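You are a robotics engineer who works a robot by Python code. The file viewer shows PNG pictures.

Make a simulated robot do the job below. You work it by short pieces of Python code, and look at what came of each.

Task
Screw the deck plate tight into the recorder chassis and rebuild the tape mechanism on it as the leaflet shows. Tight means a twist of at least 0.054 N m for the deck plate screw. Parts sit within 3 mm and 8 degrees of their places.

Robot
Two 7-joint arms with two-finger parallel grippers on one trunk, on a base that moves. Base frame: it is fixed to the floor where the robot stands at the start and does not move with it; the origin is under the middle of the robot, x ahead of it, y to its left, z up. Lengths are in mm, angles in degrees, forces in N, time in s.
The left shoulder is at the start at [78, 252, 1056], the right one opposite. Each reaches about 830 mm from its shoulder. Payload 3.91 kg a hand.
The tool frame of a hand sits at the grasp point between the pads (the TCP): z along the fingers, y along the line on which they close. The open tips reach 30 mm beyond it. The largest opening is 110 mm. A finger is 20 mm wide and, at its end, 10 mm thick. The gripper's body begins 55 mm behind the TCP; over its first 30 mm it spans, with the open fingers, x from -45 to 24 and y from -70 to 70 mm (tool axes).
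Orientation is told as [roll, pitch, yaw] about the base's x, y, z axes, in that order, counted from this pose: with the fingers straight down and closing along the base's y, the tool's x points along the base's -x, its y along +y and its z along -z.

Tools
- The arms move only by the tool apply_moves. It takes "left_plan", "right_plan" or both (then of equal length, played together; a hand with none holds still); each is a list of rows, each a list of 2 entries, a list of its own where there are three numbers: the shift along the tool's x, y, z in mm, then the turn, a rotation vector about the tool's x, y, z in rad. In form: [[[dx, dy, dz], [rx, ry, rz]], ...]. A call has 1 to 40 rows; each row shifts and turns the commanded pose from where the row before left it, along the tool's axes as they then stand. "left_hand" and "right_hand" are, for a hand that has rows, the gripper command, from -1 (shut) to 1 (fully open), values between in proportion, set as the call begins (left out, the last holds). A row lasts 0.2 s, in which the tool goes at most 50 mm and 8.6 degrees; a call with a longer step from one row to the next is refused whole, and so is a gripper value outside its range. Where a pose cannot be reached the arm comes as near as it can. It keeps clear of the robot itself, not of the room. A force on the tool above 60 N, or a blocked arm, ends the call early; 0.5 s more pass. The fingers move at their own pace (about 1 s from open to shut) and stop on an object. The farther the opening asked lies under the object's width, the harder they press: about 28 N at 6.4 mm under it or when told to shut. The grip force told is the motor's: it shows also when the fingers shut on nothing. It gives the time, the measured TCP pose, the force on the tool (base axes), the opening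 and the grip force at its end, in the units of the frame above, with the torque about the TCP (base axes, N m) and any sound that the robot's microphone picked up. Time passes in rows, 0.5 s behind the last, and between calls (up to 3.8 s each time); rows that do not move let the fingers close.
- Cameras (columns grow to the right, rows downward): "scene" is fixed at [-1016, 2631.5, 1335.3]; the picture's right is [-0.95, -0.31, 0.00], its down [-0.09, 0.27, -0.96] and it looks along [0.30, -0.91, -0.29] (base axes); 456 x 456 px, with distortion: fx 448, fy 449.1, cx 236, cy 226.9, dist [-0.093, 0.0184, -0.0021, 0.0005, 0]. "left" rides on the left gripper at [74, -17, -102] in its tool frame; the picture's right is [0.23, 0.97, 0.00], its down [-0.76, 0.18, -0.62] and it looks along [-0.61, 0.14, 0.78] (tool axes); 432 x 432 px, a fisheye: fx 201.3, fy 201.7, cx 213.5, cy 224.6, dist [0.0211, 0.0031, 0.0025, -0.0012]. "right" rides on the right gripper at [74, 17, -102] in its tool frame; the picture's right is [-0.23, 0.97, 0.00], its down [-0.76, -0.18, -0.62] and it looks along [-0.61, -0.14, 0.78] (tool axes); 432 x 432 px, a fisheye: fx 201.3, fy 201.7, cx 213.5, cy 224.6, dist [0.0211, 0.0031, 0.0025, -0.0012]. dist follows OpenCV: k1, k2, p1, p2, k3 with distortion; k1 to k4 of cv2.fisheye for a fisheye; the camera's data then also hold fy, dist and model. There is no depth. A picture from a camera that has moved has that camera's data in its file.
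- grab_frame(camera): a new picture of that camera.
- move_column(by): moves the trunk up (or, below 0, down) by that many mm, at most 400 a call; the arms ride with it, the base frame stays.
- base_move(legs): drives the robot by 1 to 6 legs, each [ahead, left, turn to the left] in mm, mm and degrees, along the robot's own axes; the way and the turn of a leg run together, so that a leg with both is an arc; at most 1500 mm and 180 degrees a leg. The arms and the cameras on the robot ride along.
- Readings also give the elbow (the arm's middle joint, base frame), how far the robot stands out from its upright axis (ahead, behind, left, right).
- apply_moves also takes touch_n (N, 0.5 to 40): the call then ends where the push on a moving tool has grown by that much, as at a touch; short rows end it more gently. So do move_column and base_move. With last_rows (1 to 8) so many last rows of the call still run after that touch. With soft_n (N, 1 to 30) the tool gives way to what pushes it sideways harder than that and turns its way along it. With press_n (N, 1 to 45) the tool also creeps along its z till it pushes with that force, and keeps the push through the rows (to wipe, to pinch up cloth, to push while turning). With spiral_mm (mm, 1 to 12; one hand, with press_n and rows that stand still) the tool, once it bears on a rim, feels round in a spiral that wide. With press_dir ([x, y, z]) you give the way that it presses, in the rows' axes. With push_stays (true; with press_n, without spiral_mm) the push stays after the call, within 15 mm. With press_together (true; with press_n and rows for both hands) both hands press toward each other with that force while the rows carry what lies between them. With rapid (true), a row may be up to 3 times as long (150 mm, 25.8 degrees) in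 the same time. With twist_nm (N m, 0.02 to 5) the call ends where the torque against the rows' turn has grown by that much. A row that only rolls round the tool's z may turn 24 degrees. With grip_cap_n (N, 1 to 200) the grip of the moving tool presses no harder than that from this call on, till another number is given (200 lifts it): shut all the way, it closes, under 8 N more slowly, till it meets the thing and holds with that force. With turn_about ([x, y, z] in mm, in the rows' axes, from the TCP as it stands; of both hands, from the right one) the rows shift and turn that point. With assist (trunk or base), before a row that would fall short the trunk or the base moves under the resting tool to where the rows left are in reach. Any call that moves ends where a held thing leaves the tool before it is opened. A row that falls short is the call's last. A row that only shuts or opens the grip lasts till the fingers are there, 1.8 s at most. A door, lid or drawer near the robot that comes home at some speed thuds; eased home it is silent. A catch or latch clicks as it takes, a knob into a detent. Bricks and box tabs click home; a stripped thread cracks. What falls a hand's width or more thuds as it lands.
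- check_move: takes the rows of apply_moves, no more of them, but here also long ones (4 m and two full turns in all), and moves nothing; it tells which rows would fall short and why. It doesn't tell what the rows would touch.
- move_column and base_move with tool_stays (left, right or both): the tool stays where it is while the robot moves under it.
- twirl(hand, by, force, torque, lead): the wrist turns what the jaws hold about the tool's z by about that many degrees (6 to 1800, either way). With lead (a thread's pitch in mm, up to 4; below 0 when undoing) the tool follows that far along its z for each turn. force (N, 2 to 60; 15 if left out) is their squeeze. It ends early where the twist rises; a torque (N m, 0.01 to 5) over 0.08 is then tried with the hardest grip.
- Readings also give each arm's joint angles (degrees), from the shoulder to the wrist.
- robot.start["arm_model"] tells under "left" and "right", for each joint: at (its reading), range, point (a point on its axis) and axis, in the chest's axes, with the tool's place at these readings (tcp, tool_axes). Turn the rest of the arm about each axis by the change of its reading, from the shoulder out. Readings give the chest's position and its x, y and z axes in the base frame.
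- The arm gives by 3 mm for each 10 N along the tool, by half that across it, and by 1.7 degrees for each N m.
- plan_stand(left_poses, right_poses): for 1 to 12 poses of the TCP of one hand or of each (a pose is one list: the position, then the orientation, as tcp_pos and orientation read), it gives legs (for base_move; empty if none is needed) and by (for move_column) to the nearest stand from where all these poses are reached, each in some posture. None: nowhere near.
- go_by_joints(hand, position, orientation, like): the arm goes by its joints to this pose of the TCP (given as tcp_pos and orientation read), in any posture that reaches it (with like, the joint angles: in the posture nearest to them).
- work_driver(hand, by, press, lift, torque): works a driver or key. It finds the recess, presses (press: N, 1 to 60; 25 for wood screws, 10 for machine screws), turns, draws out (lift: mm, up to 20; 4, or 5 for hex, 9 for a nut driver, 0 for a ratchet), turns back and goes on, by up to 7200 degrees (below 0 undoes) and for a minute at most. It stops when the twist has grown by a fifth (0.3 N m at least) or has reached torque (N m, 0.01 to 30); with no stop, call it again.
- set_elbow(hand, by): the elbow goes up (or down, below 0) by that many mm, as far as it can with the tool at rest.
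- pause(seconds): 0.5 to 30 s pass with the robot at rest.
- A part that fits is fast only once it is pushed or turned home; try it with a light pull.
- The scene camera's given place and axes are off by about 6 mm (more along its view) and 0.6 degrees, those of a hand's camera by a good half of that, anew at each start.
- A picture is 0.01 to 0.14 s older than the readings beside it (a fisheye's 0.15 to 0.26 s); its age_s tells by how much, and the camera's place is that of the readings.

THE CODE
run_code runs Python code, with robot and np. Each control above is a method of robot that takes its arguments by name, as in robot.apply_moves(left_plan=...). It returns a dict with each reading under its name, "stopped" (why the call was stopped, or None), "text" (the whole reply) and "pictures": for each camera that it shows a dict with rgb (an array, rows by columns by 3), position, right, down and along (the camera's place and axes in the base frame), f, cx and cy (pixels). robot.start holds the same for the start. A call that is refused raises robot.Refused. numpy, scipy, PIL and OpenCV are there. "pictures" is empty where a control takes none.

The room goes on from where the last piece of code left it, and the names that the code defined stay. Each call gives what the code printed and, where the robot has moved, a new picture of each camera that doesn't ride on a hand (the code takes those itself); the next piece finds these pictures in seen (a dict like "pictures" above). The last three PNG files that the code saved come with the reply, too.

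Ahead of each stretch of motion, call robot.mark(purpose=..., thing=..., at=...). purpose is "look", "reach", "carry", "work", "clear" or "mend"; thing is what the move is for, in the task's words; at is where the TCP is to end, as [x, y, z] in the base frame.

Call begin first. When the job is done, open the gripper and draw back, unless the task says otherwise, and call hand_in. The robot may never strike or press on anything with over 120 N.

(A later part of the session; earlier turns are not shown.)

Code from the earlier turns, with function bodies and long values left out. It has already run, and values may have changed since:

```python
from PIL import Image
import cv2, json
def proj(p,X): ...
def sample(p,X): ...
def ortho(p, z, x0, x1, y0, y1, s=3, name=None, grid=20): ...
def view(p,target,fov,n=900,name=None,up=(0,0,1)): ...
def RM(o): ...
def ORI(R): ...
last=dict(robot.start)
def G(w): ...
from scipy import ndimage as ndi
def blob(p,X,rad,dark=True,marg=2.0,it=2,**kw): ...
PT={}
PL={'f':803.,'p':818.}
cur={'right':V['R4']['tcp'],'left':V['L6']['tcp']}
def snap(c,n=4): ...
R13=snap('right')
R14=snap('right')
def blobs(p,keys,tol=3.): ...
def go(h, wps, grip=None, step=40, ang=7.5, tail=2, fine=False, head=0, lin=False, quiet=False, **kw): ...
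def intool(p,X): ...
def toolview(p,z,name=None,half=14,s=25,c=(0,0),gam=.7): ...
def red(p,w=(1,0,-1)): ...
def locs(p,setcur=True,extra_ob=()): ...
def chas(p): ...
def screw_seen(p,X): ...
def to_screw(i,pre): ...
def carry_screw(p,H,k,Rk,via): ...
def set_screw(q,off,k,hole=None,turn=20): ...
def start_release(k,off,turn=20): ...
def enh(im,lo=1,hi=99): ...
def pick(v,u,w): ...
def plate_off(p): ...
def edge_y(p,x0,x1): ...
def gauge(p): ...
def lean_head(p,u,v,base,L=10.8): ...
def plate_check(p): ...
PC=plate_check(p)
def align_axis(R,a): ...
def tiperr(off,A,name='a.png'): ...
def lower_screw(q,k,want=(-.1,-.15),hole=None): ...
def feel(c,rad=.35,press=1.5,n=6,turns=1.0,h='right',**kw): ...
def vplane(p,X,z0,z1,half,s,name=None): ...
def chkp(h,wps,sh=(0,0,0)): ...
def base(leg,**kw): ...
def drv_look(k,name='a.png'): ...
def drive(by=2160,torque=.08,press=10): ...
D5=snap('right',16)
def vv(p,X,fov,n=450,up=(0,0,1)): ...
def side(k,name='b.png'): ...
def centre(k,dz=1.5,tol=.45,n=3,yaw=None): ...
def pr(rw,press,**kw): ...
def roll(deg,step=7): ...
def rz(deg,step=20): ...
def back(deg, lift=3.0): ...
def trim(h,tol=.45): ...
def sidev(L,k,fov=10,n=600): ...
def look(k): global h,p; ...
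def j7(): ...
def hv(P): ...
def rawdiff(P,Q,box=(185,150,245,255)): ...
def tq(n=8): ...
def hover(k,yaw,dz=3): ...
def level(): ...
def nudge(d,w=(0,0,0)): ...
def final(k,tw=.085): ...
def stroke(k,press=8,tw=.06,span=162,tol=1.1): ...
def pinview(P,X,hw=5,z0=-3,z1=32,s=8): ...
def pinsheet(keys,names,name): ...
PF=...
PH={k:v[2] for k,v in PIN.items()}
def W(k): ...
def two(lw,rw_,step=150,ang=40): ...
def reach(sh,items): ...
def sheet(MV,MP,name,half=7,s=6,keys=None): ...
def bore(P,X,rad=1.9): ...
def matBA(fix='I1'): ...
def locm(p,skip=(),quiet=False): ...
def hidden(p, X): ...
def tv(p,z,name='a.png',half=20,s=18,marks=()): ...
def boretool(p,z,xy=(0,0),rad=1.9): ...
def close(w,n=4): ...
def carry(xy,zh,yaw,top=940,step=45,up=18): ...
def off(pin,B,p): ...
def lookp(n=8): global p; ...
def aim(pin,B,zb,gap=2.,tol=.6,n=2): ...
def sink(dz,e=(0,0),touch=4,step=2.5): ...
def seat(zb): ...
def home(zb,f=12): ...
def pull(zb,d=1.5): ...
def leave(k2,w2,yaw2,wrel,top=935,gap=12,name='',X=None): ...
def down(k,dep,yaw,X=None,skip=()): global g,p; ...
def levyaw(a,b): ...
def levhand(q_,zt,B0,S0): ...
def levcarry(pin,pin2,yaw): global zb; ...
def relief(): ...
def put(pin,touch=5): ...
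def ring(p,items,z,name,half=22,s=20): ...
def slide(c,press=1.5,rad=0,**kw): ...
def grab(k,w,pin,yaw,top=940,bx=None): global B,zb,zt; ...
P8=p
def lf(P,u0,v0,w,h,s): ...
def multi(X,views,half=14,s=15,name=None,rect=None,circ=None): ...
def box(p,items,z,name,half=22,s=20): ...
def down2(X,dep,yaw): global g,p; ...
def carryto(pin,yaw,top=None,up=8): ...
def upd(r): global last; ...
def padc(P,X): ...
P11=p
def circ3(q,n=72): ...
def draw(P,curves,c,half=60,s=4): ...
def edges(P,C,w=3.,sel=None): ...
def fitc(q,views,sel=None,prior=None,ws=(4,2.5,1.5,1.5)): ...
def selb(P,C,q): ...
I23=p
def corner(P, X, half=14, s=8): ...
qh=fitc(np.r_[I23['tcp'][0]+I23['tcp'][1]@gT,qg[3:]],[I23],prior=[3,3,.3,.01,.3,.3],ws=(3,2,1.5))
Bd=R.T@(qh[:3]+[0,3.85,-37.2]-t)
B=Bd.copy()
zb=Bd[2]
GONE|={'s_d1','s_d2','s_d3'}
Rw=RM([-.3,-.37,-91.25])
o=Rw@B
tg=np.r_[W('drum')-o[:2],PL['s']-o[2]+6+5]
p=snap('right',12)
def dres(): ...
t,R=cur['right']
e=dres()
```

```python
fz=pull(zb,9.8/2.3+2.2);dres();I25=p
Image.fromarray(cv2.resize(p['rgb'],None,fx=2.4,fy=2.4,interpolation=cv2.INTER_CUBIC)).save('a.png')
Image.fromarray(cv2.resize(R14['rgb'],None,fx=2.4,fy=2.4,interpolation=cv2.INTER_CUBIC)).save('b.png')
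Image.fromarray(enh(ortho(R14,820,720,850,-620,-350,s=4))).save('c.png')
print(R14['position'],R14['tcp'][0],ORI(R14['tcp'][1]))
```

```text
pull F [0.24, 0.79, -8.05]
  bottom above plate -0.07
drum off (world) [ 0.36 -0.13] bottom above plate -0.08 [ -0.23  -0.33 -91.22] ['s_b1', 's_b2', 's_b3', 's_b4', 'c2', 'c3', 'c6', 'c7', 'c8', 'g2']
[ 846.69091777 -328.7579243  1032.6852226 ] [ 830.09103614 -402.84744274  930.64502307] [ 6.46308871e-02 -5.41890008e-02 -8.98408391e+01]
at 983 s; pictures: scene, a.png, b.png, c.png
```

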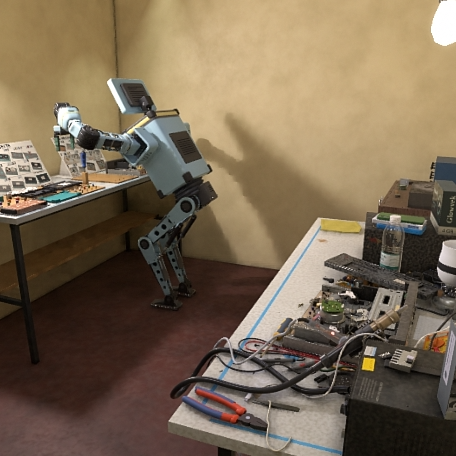

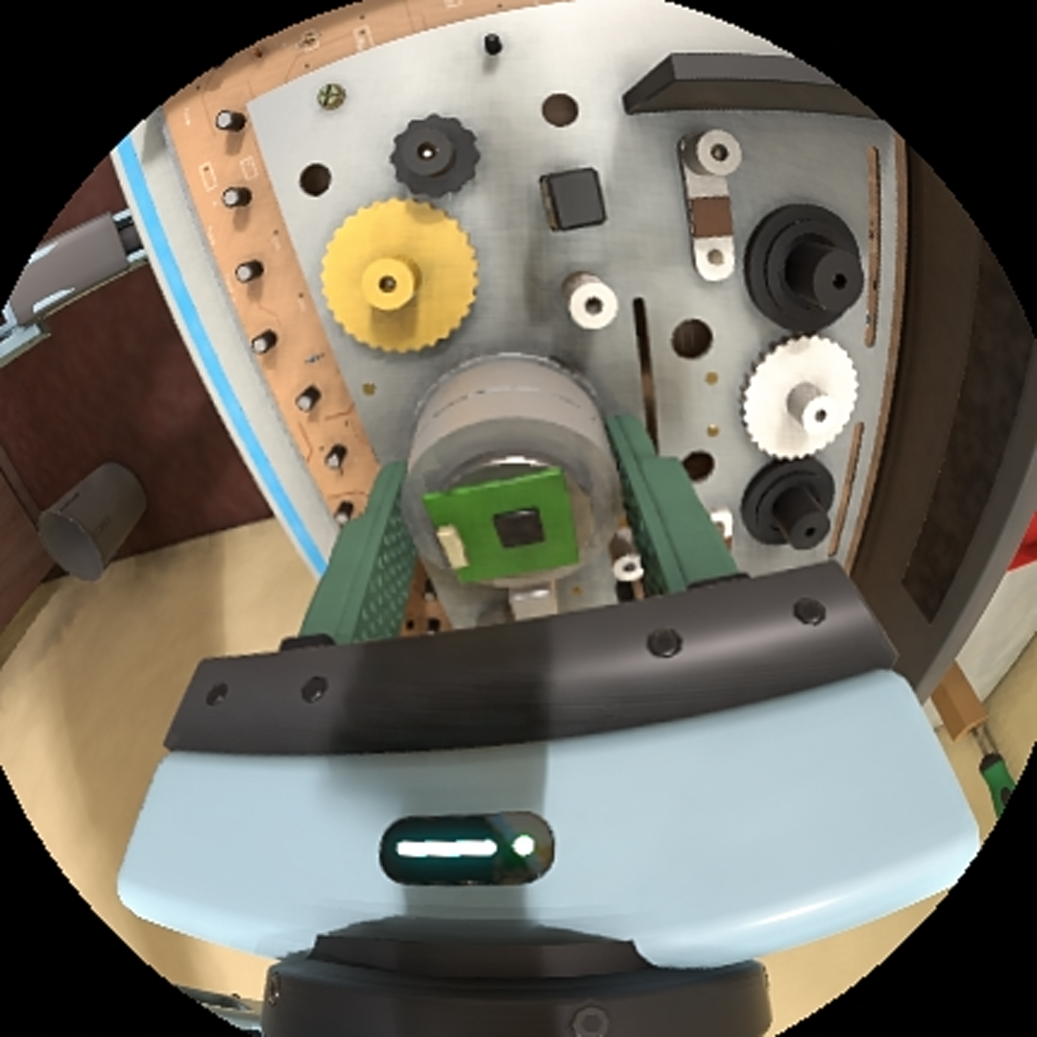

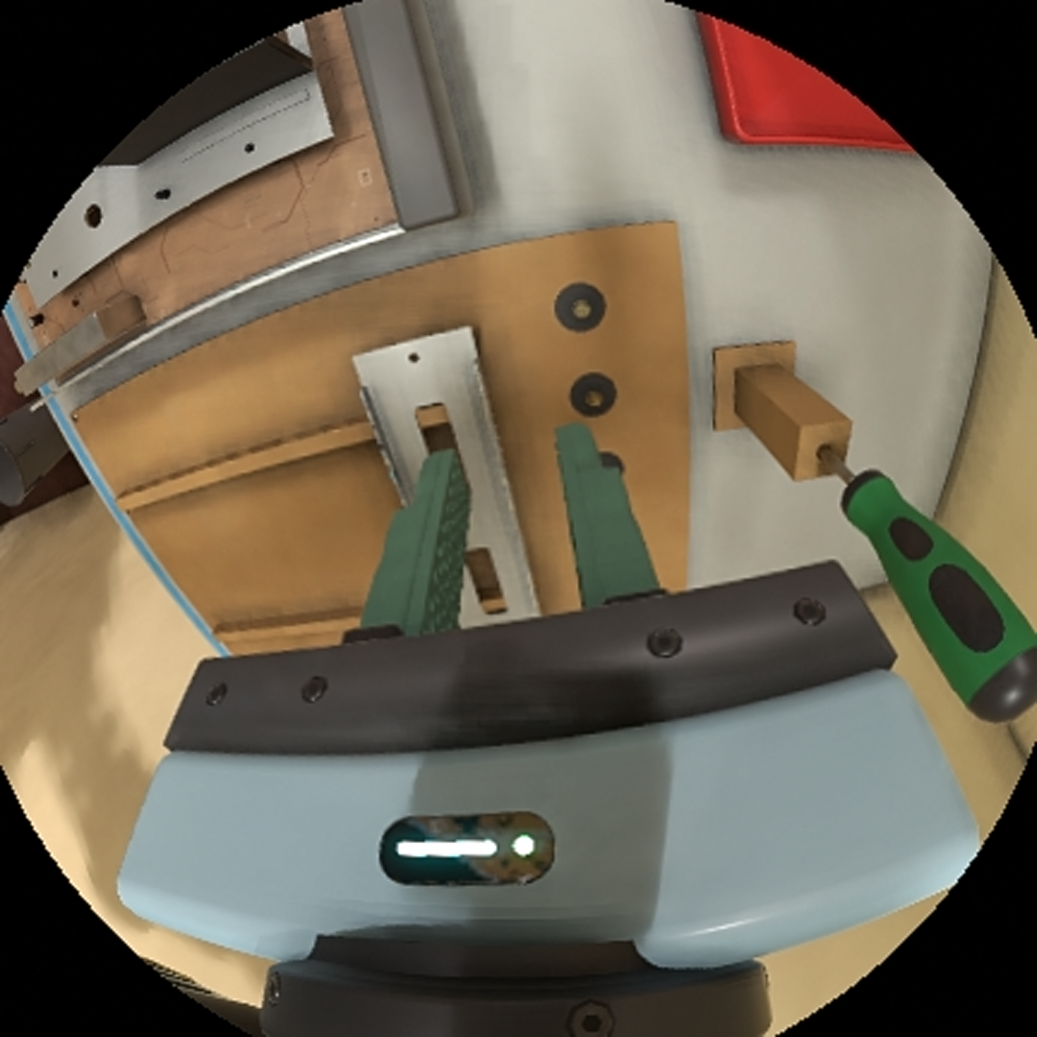

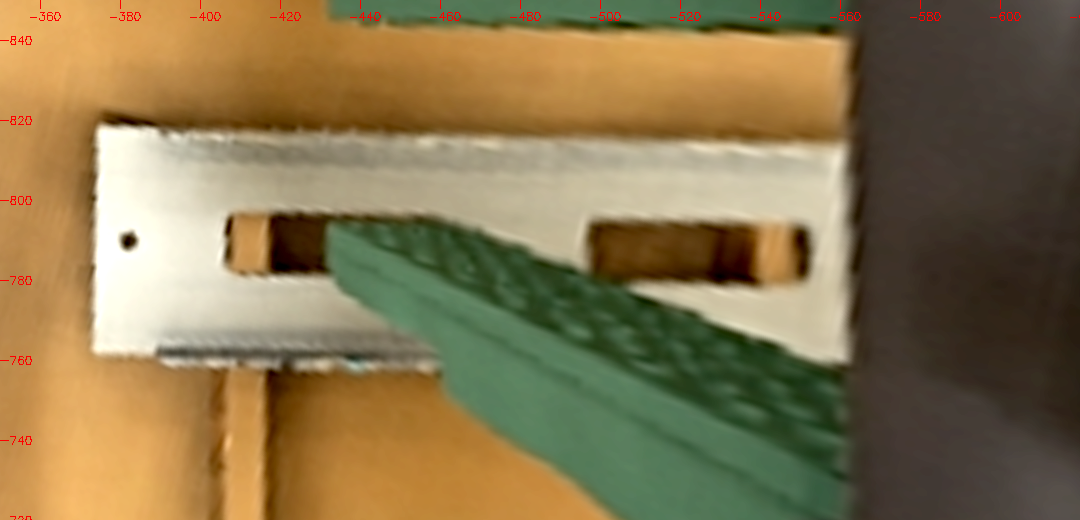

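```python
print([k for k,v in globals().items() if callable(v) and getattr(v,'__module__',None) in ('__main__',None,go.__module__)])
for k,v in list(globals().items()):
    if isinstance(v,dict) and 'rgb' in v and 'tcp' in v and v['position'][1]<0 and k not in('p','P'):print(k,v['position'].round(0),ORI(v['tcp'][1]).round(0),end=' | ')
print();print(last['text'])
chkp('right',[((648,-147,920),[0,0,-91.2]),((700,-280,950),[0,0,-91.2]),((787,-480,900),[0,0,-91.2]),((787,-480,842),[0,0,-91.2])])
print(robot.start['arm_model']['right'])
```

```text
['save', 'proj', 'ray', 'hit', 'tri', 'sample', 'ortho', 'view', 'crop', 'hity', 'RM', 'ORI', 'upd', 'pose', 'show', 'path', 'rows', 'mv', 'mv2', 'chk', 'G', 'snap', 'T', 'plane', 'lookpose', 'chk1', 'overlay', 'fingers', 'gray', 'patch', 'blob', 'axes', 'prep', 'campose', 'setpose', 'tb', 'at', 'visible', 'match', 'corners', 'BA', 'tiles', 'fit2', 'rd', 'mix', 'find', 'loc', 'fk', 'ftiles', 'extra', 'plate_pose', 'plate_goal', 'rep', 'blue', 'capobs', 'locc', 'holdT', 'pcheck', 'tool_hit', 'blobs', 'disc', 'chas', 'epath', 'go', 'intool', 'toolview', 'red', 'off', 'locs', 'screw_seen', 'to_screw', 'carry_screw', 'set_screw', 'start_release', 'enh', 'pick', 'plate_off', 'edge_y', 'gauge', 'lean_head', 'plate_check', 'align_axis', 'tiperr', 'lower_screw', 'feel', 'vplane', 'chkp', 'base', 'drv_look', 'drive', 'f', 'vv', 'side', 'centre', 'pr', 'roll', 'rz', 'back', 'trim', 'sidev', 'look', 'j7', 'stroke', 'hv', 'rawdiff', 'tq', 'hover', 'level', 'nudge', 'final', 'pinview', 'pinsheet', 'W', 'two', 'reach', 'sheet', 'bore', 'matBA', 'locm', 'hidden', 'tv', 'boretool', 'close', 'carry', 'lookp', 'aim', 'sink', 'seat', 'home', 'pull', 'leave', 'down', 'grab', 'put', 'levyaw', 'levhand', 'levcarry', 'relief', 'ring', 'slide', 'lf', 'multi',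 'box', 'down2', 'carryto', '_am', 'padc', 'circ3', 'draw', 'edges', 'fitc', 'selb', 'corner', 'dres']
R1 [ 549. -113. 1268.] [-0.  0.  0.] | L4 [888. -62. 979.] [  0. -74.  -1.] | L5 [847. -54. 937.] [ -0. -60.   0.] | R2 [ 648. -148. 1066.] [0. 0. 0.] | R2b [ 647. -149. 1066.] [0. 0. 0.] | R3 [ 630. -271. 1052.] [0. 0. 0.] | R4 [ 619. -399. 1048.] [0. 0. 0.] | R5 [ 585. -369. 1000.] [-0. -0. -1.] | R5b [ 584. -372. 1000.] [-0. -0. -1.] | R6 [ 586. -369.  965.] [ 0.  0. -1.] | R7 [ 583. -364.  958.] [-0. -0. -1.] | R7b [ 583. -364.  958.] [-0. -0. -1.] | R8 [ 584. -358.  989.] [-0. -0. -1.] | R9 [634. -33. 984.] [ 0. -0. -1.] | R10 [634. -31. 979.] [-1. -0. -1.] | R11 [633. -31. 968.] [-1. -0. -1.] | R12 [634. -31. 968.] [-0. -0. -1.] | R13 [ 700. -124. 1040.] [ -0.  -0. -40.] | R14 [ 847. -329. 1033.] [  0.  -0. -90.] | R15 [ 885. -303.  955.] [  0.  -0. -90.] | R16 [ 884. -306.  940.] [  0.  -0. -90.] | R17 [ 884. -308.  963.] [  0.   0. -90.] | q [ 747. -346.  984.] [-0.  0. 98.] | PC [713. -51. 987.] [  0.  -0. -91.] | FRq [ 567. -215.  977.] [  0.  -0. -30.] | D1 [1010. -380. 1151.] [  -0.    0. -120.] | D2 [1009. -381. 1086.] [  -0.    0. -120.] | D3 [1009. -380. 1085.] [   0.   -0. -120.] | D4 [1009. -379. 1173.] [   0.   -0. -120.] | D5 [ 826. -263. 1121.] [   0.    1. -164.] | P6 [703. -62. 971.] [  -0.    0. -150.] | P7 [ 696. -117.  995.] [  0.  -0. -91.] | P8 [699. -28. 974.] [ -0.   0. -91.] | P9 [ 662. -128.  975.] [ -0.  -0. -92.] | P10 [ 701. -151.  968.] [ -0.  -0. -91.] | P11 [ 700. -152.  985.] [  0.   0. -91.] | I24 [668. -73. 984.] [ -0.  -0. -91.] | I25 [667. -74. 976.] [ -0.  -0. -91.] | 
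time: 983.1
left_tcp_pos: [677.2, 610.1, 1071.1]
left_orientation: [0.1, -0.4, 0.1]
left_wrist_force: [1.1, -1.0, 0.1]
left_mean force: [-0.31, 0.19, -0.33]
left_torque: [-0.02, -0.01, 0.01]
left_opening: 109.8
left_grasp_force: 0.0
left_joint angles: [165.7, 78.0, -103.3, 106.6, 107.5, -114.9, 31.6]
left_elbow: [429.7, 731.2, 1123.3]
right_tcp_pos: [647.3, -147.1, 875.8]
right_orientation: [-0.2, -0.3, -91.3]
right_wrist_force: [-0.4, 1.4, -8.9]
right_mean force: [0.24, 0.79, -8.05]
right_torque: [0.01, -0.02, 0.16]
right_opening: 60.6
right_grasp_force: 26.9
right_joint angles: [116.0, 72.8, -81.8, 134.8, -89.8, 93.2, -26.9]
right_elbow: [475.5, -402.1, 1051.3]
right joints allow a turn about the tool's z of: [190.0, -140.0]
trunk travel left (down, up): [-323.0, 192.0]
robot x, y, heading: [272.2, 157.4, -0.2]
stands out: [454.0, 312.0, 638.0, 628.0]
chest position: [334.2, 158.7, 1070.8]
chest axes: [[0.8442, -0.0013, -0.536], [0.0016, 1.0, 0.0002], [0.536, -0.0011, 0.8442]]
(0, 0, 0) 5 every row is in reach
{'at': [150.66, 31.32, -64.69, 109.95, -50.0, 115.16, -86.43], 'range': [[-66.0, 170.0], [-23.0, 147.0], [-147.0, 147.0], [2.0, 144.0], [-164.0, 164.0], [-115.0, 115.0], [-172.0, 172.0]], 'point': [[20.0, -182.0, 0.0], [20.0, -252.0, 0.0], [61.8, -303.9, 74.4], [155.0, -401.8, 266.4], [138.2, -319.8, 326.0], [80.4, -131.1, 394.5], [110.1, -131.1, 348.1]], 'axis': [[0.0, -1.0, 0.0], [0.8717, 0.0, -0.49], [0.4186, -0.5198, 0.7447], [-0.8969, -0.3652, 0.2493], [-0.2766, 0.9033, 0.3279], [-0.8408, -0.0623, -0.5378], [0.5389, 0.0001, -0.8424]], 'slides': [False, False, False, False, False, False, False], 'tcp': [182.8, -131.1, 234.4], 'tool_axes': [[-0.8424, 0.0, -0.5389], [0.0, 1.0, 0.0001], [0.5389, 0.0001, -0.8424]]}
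at 983 s; pictures: scene
```

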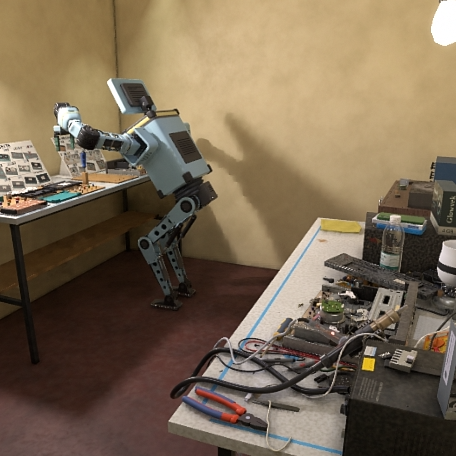

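```python
allv={k:v for k,v in globals().items() if isinstance(v,dict) and 'rgb' in v and 'tcp' in v and k not in('p','P','q')}
def tile(X,names,half=12,s=14,name='a.png',z=None):
    ims=[]
    for k in names:
        P=allv[k];X=np.array(X,float);d=X-P['position'];dist=np.linalg.norm(d)
        v=view(P,X,2*np.degrees(np.arctan(half/dist)),n=2*half*s);im=enh(v['rgb']).copy();m=im.shape[0]//2
        cv2.circle(im,(m,m),2,(255,0,0),-1);cv2.putText(im,k,(5,15),0,.5,(255,0,0),1);ims.append(im)
    while len(ims)%4:ims.append(ims[0]*0)
    Image.fromarray(np.vstack([np.hstack(ims[i:i+4]) for i in range(0,len(ims),4)])).save(name)
def sees(X):
    out=[]
    for k,P in allv.items():
        u=proj(P,np.array([X],float))[0]
        if np.linalg.norm(u-[P['cx'],P['cy']])<208 and not hidden(P,np.array(X,float)) and np.linalg.norm(P['position']-X)<260 and (np.array(X)-P['position'])@P['along']>0:out.append(k)
    return out
sl=sees([755,-50,880]);sr=sees([750,-247,880]);print(sl,sr)
ok=['PC','FRq','D5','P6','P7','P8','P9','P10','P11','I24','I25','R13','R14']
tile([755,-50,878],[k for k in sl if k in ok],name='a.png');tile([750,-247,878],[k for k in sr if k in ok],name='b.png')
```

```text
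Traceback (most recent call last):
  File "code243", line 16, in <module>
    sl=sees([755,-50,880]);sr=sees([750,-247,880]);print(sl,sr)
  File "code243", line 14, in sees
    if np.linalg.norm(u-[P['cx'],P['cy']])<208 and not hidden(P,np.array(X,float)) and np.linalg.norm(P['position']-X)<260 and (np.array(X)-P['position'])@P['along']>0:out.append(k)
                                                       ~~~~~~^^^^^^^^^^^^^^^^^^^^^
  File "code170", line 19, in hidden
    t,R=p['tcp'];c=R.T@(p['position']-t);x=R.T@(X-t);w=p['open']/2
                                                       ~^^^^^^^^
KeyError: 'open'
at 983 s; pictures: none, as the robot has not moved
```

```python
for P in allv.values():P.setdefault('open',40)
sl=sees([755,-50,880]);sr=sees([750,-247,880]);print(sl,sr)
ok=['PC','FRq','D5','P6','P7','P8','P9','P10','P11','I24','I25','R13','R14']
tile([755,-50,878],[k for k in sl if k in ok],name='a.png');tile([750,-247,878],[k for k in sr if k in ok],name='b.png')
```

```text
['R2', 'R2b', 'R13', 'M0', 'M1', 'M2', 'PC', 'P8'] ['R2', 'R2b', 'R6', 'R7', 'R7b', 'D5', 'P11']
at 983 s; pictures: a.png, b.png
```

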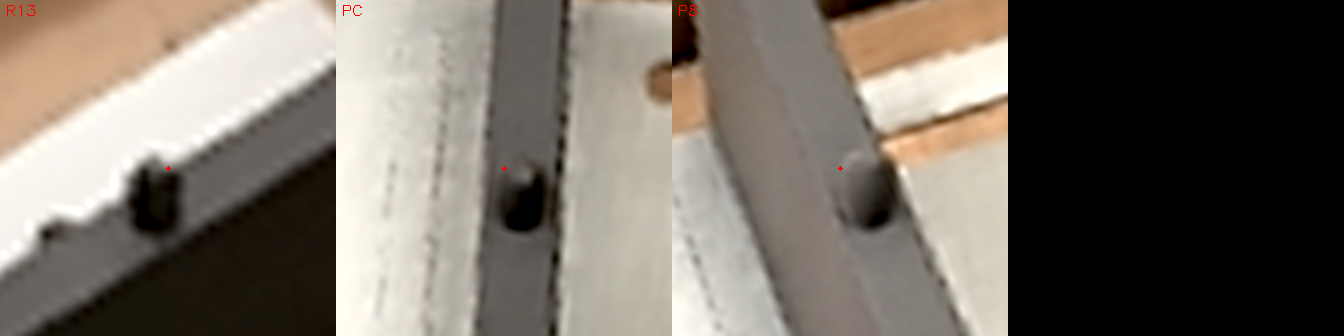

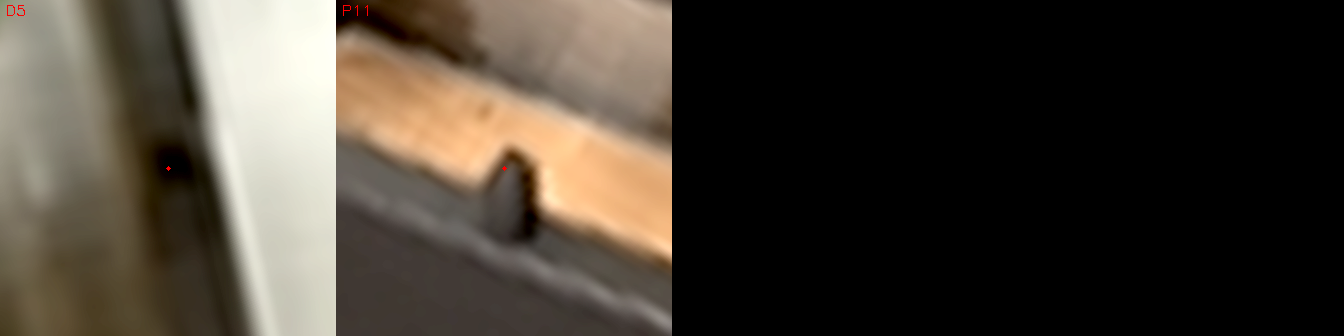

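```python
c=cur['right'][0].copy();Rw=RM([0,0,-91.2])
robot.mark(purpose='clear',thing='head drum',at=list(c+[0,0,46]))
go('right',[(c+[0,0,48],None)],grip=G(78),head=2,step=28,tail=0,quiet=True)
THING='top bar'
tg=np.array([787.5,-479,820+30.4+22])
robot.mark(purpose='reach',thing='top bar',at=list(tg))
r=go('right',[(np.array([665,-190,945.]),Rw),(np.array([735,-350,940.]),Rw),(np.array([778,-455,903.]),Rw),(tg,Rw)],step=45,tail=2)
p=snap('right',12);T1=p
Image.fromarray(cv2.resize(p['rgb'],None,fx=2.4,fy=2.4,interpolation=cv2.INTER_CUBIC)).save('a.png')
Image.fromarray(enh(ortho(p,820,740,840,-600,-360,s=5))).save('b.png')
print(p['tcp'][0],p['position'])
```

```text
t 988.7 right [785.1, -479.7, 872.3] [0.1, -0.2, -91.5] err [-2.4 -0.7 -0.1] F [-0.21, 0.33, -0.16] T [-0.03, -0.01, 0.02] open 78.4 grip 0.0 elb [489.1, -396.1, 1049.5]
[ 786.05917349 -480.67277516  872.15966982] [ 804.65055055 -406.95614075  974.126496  ]
at 989 s; pictures: scene, a.png, b.png
```

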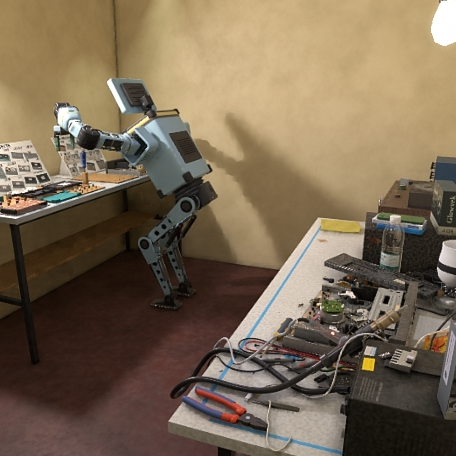

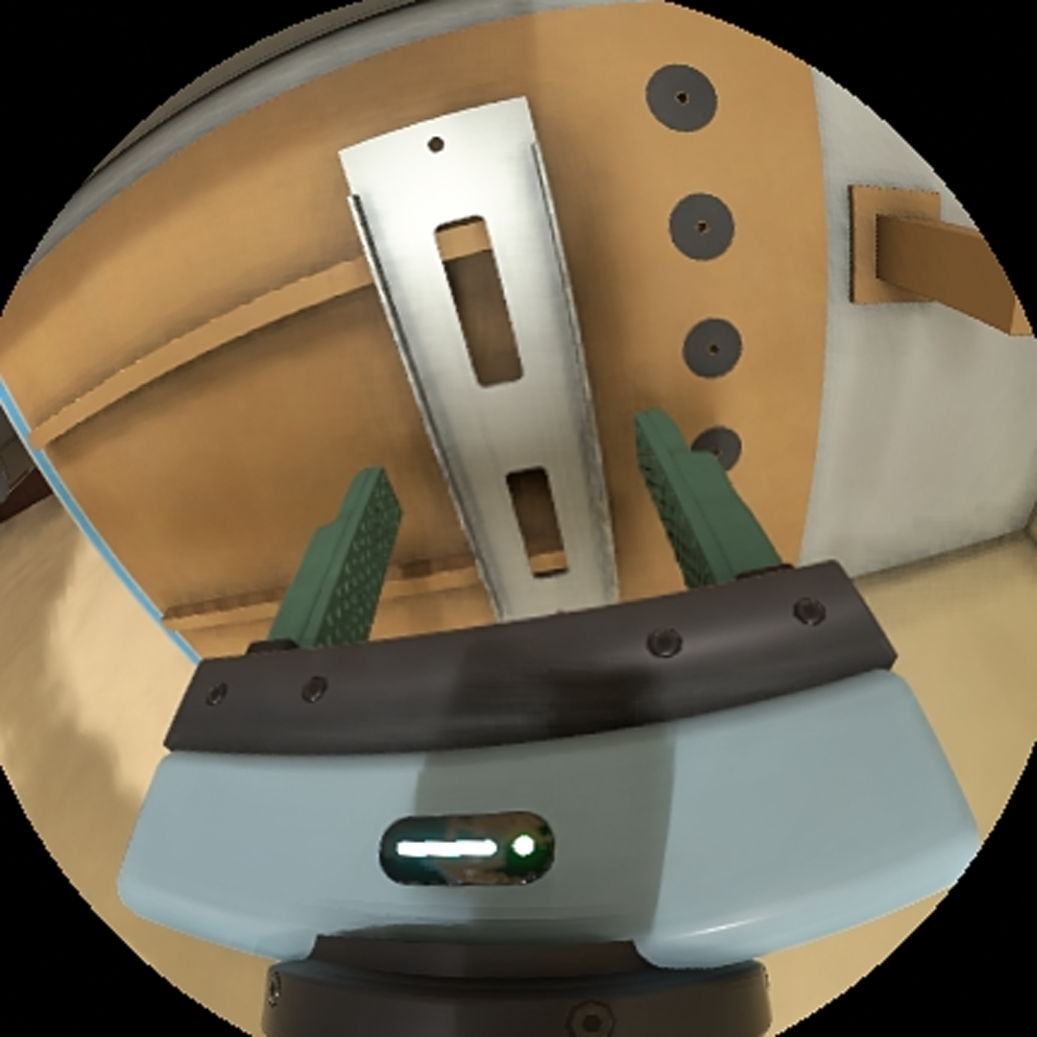

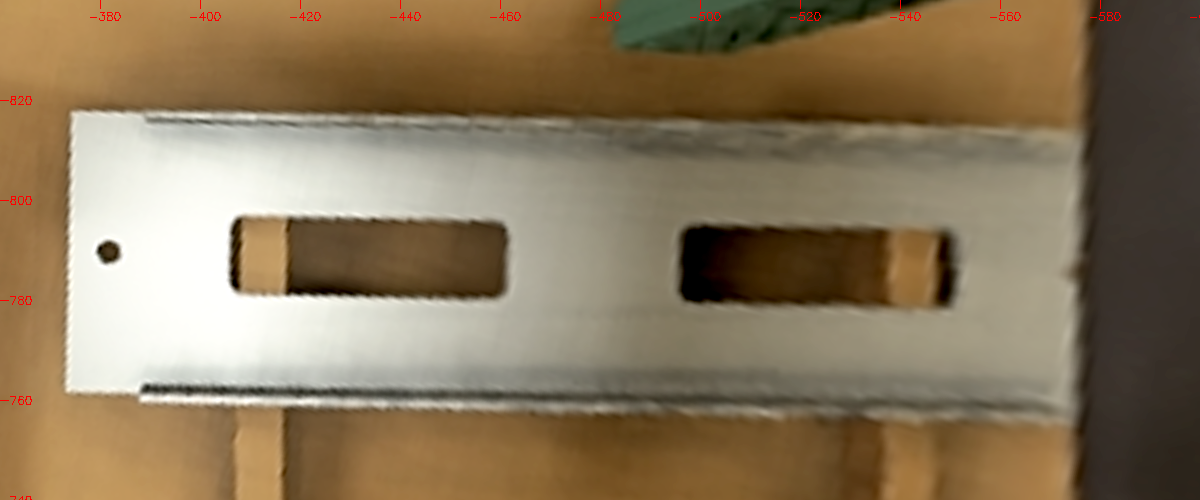

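```python
def barfeat(P,z,c0,yaw0):
    # fit the bar's outline features (hole, windows) in the plane z
    b=blob(P,np.r_[c0[:2]+97*np.array([-np.sin(np.radians(yaw0)),np.cos(np.radians(yaw0))]),z],2.2)
    return b
c0=np.array([787.7,-478.5])
for z in (818,820,822):print(z,[np.round(barfeat(P,z,c0,-1.15)[0],2) for P in (R14,T1)],barfeat(T1,z,c0,-1.15)[1])
X=np.array([787.7,-478.5,820.])
robot.mark(purpose='reach',thing='top bar',at=[787.7,-478.5,842.6])
Rw=RM([0,0,-91.15]);tg=X+[0,0,30.4-7.8]
cur['right']=T1['tcp']
go('right',[(tg+[0,0,16],Rw),(tg,Rw)],fine=True,step=12,tail=2)
p=snap('right',12);T2=p;print(p['tcp'][0],ORI(p['tcp'][1]))
for z in (818,820,822):print(z,np.round(barfeat(T2,z,c0,-1.15)[0],2))
Image.fromarray(cv2.resize(p['rgb'],None,fx=2.4,fy=2.4,interpolation=cv2.INTER_CUBIC)).save('a.png')
Image.fromarray(enh(ortho(p,820,740,840,-600,-360,s=5))).save('b.png')
```

```text
818 [array([ 789.19, -382.7 ,  818.  ]), array([ 789.36, -381.43,  818.  ])] 4.7144895
820 [array([ 789.73, -382.2 ,  820.  ]), array([ 789.56, -381.76,  820.  ])] 4.6532016
822 [array([ 790.26, -381.69,  822.  ]), array([ 789.75, -382.09,  822.  ])] 4.594262
t 990.4 right [788.5, -478.8, 843.3] [-0.1, 0.3, -91.0] err [-0.3 -1.9  0.5] F [0.46, 0.17, -0.02] T [0.0, 0.0, 0.02] open 78.4 grip 0.2 elb [491.8, -394.0, 1039.8]
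[ 787.79259377 -478.3758357   843.70486521] [ -0.11428302   0.35568708 -91.00389094]
818 [ 788.77 -380.79  818.  ]
820 [ 789.04 -381.17  820.  ]
822 [ 789.32 -381.56  822.  ]
at 990 s; pictures: scene, a.png, b.png
```

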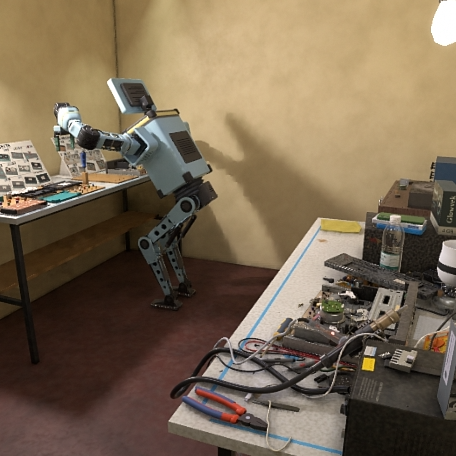

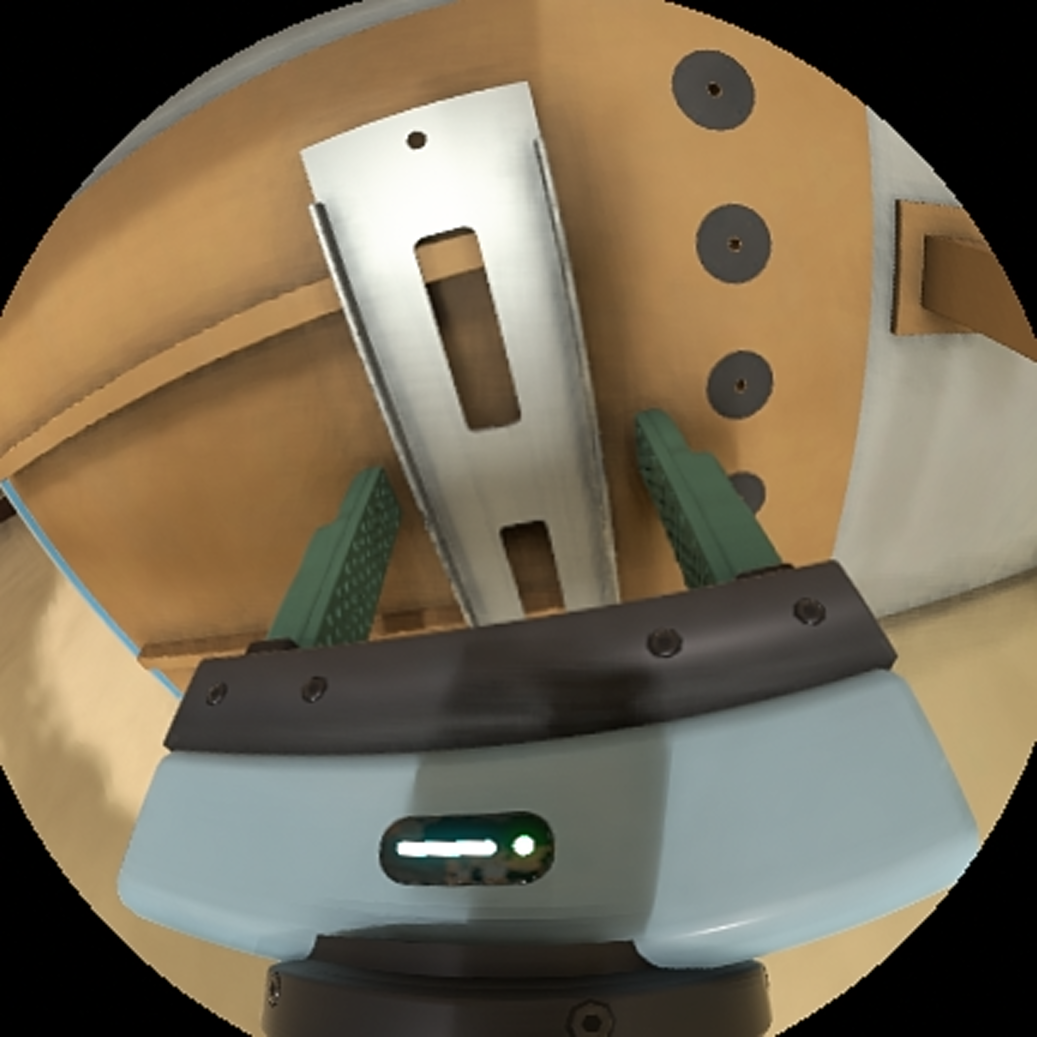

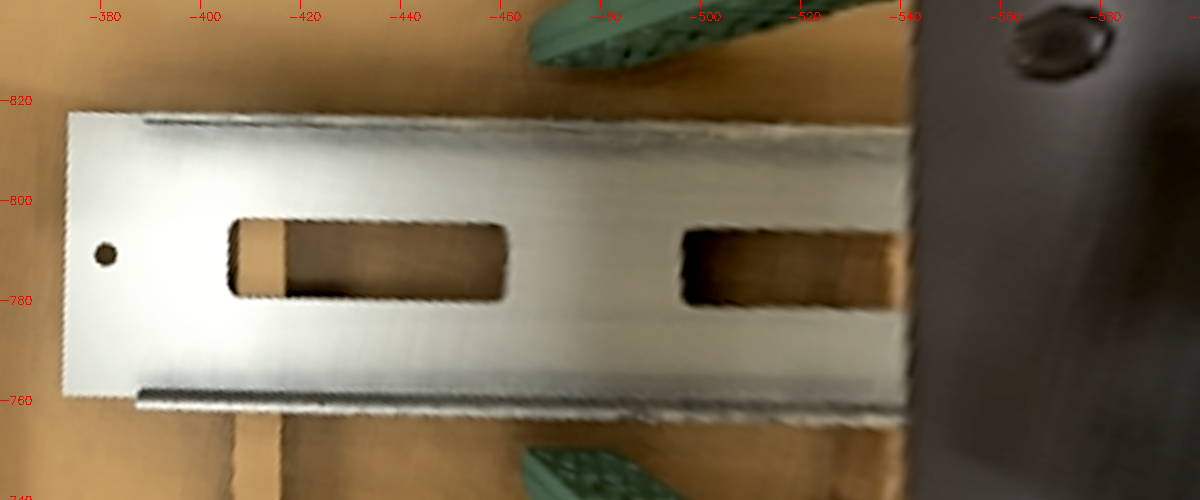

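```python
r=close(56,5)
p=snap('right',12);T3=p;print(p['tcp'][0],ORI(p['tcp'][1]))
b=barfeat(T3,821,c0,-1.15);hL=intool(T3,b[0]);print('hole in tool',hL)
PF['bar']=(60,0);PF['barL']=(60,97);PF['barR']=(60,-97);print(W('barL'),W('barR'))
Rw=RM([*ORI(T3['tcp'][1])[:2],-91.2]);o=Rw@hL
tg=np.r_[W('barL')-o[:2],881+5+1.5-o[2]];print(tg)
cur['right']=T3['tcp'];c=T3['tcp'][0]
robot.mark(purpose='carry',thing='top bar',at=[*tg[:2],tg[2]-12])
r=go('right',[(c+[0,0,20],None),(c+[-14,4,62],Rw),(np.array([757,-445,932.]),Rw),(np.array([752,-330,936.]),Rw),(np.r_[tg[:2]+[0,-35],932],Rw),(np.r_[tg[:2]+[0,-4],tg[2]+9],Rw),(tg,Rw)],fine=True,step=36,tail=3)
p=snap('right',12);locs(p);T4=p
Image.fromarray(cv2.resize(p['rgb'],None,fx=2.4,fy=2.4,interpolation=cv2.INTER_CUBIC)).save('a.png')
zbar=(p['tcp'][0]+p['tcp'][1]@hL)[2];print(zbar)
Image.fromarray(enh(ortho(p,zbar,700,800,-230,-20,s=5))).save('b.png')
```

```text
closed 55.4 27.4 [0.18, 0.04, -0.08]
[ 787.81408695 -478.26828586  843.81373497] [ -0.20970929   0.3594826  -91.00217262]
hole in tool [96.81505102  0.28981427 23.42065595]
[753.17013601 -51.47021554] [ 749.10730656 -245.42766813]
[ 750.93551159 -148.40477144  910.31367017]
t 995.9 right [752.0, -149.9, 907.9] [0.1, 0.2, -91.6] err [ 0.1 -2.6 -1.5] F [0.15, 0.11, -1.24] T [-0.01, 0.0, -0.02] open 55.4 grip 27.6 elb [539.9, -368.4, 1053.1]
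loc 8 med 0.35 d [-0.18  0.55 -0.28  0.   -0.04  0.04] tcp [ 751.14 -149.25  907.07] [ 1.000e-02  2.800e-01 -9.149e+01]
884.1256439703358
at 996 s; pictures: scene, a.png, b.png
```

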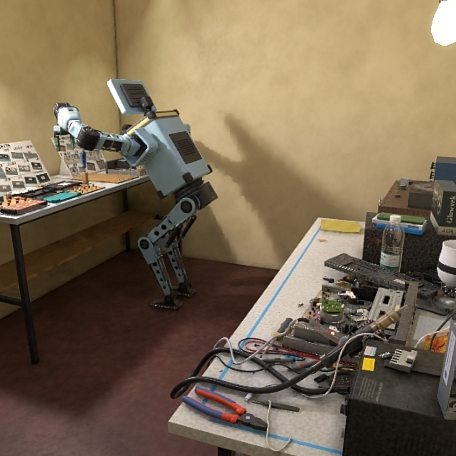

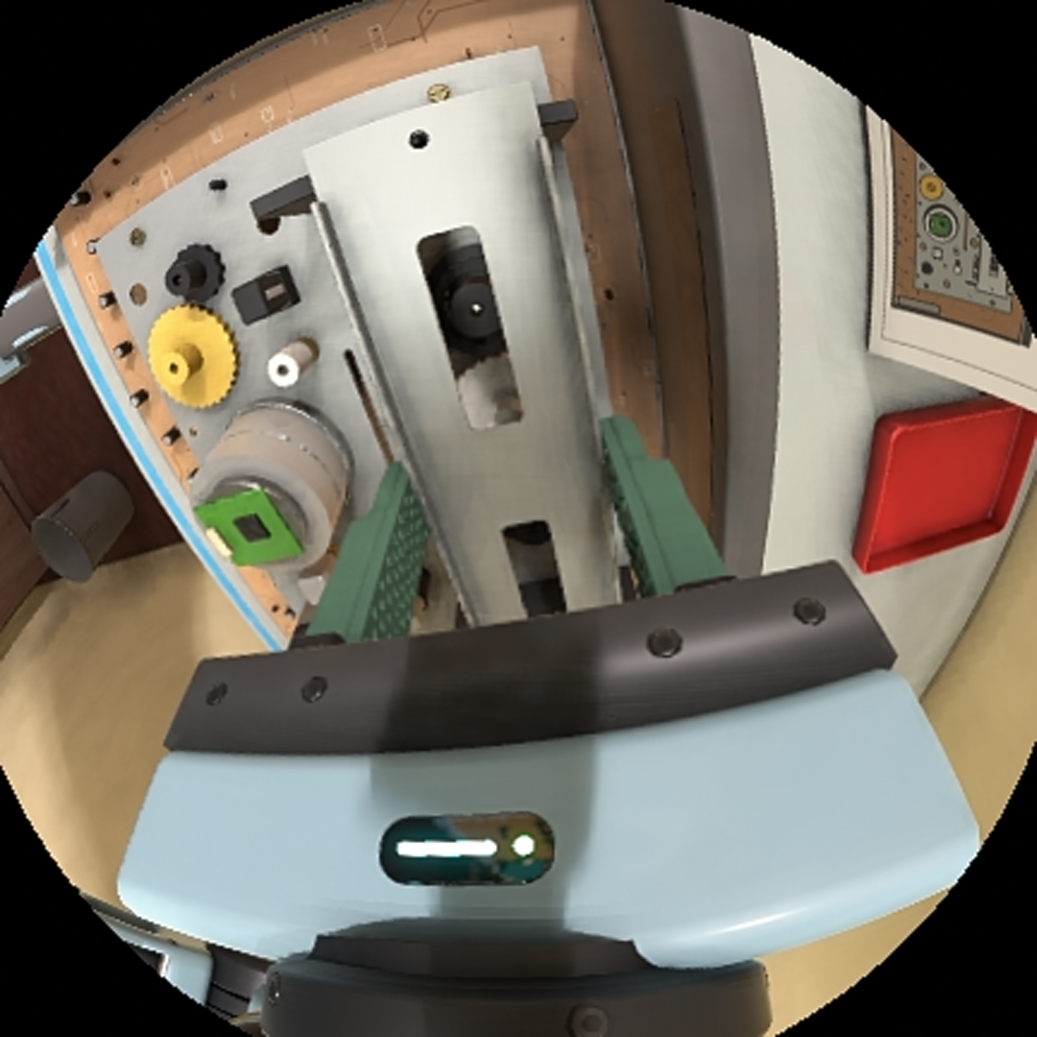

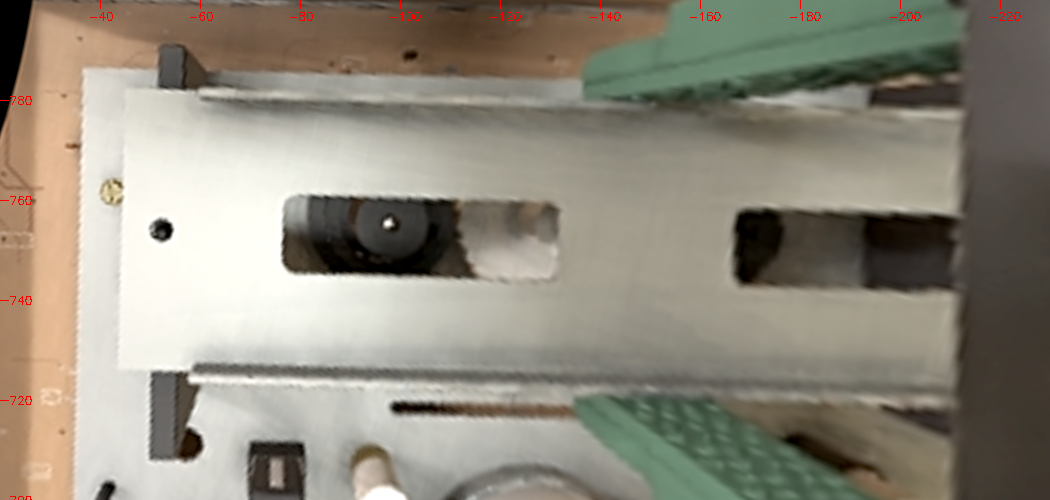

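```python
def pv(P,xy,hw=6,z0=866,z1=886,s=20):
    d=np.array(xy)-P['position'][:2];d/=np.linalg.norm(d);e=np.r_[d[1],-d[0],0]
    u=np.arange(-hw*s,hw*s+1)/s;z=z1-np.arange((z1-z0)*s)/s
    Q=np.r_[xy,0]+u[None,:,None]*e+z[:,None,None]*np.array([0,0,1.])
    im=enh(sample(P,Q)).copy();cv2.line(im,(hw*s,0),(hw*s,im.shape[0]),(255,0,0),1)
    for zz in range(z0,z1,2):cv2.putText(im,str(zz),(0,(z1-zz)*s+4),0,.35,(255,0,0),1);cv2.line(im,(26,(z1-zz)*s),(36,(z1-zz)*s),(255,0,0),1)
    return im
Image.fromarray(np.hstack([pv(P,W('barL')) for P in (R13,PC,P8)]+[pv(P,W('barR')) for P in (P11,D5)])).save('a.png')
multi(np.r_[W('barL'),879],[T4],half=6,s=50,name='b.png')
def barline(P):
    # bar's middle line in the tool frame, from the long edges of its windows
    t,R=P['tcp'];pts=[]
    for x in list(np.arange(22,67,2.))+list(np.arange(-56,-22,2.)):
        y=np.arange(-14,14,.1);Q=t+(np.c_[np.full_like(y,x),y,np.full_like(y,hL[2])])@R.T
        v=sample(P,Q[None])[0].astype(float).mean(1);gq=ndi.gaussian_filter1d(v,5,order=1)
        a=y[:130][gq[:130].argmin()];b=y[150:][gq[150:].argmax()]
        if abs(b-a-16)<1.5:pts.append((x,(a+b)/2,b-a))
    pts=np.array(pts);k=np.polyfit(pts[:,0],pts[:,1],1);print(len(pts),'width',np.median(pts[:,2]).round(2),'y0 %.2f yL %.2f yR %.2f'%(k[1],np.polyval(k,97),np.polyval(k,-97)),'res',np.std(np.polyval(k,pts[:,0])-pts[:,1]).round(2));return k
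kk=barline(T3);barline(T4)
t,R=T4['tcp'];b=blob(T4,t+R@hL,2.2);print(intool(T4,b[0]),b[1])
print('pins in tool',intool(T4,np.r_[W('barL'),880]).round(2),intool(T4,np.r_[W('barR'),880]).round(2),[k for k,_ in T4['ob']])
```

```text
40 width 15.85 y0 -0.11 yL 0.28 yR -0.51 res 0.09
36 width 15.8 y0 -0.14 yL 0.28 yR -0.56 res 0.15
[96.7769034   0.26520991 23.42060642] 4.4757595
pins in tool [97.67 -0.53 27.55] [-96.33   0.46  26.6 ] ['s_b1', 's_b2', 'fb5', 'g0', 'g2', 'g3', 'g8', 'g19']
at 996 s; pictures: a.png, b.png
```

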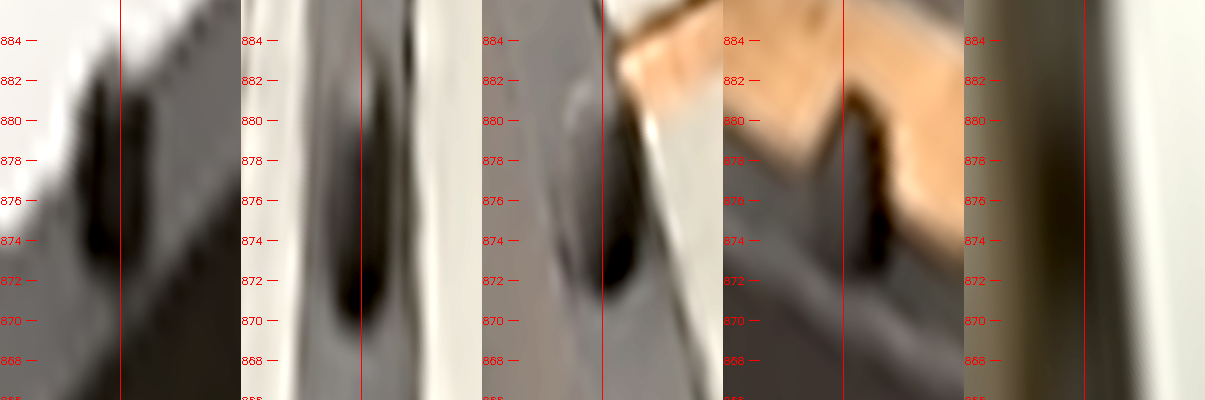

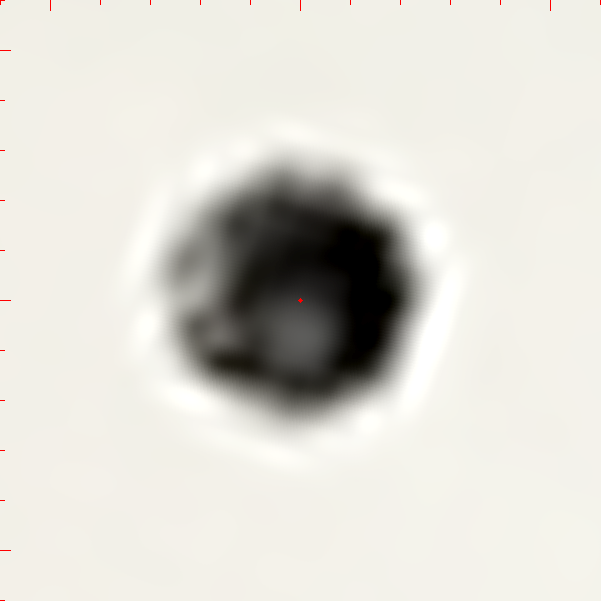

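```python
hR=np.array([-97.2,-.53,23.42]);hL=np.array([96.8,.27,23.42])
def bres():
    t,R=p['tcp'];eL=intool(p,np.r_[W('barL'),878])-hL;eR=intool(p,np.r_[W('barR'),878])-hR
    print('L',eL[:2].round(2),'R',eR[:2].round(2),'top z',(t+R@hL)[2].round(2),(t+R@hR)[2].round(2),'F',last['right_mean force'],'T',last['right_torque'],len(p.get('ob',[])));return eL,eR
from scipy.spatial.transform import Rotation as Rot_
t,R=cur['right'];Rn=R@Rot_.from_rotvec([0,0,np.radians(-.56)]).as_matrix()
go('right',[(t+R@[.7,-.1,.8],Rn)],fine=True,step=3,tail=3,quiet=True);lookp(12);eL,eR=bres()
multi(np.r_[W('barL'),880],[p],half=6,s=50,name='b.png')
if max(np.linalg.norm(eL[:2]),np.linalg.norm(eR[:2]))<1.1:
    robot.mark(purpose='work',thing='top bar',at=[*cur['right'][0][:2],898.5])
    sink(10,(eL+eR)[:2]/2,touch=4);upd(robot.pause(seconds=.5));lookp(12);bres()
    Image.fromarray(cv2.resize(p['rgb'],None,fx=2.4,fy=2.4,interpolation=cv2.INTER_CUBIC)).save('a.png')
```

```text
L [-0.52  0.22] R [-0.51 -0.01] top z 883.55 882.86 F [-0.01, -0.38, -1.08] T [0.01, 0.01, 0.04] 8
   >>> heard: snap
t 998.3 stopped: stopped in row 5 (right hand): the force on the tool changed by as much as was asked; the commanded pose now lies on the row's line, as far along as the tool got
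  right [750.2, -148.4, 900.3] [-0.2, 0.2, -91.1] F [-0.8, -0.5, -3.4] T [-0.21, 0.05, -0.02] open 55.4 grip 27.8
L [0.06 0.48] R [0.06 1.  ] top z 875.99 875.03 F [-1.68, -1.32, -3.98] T [-0.17, -0.02, 0.01] 7
at 999 s; pictures: scene, b.png, a.png
```

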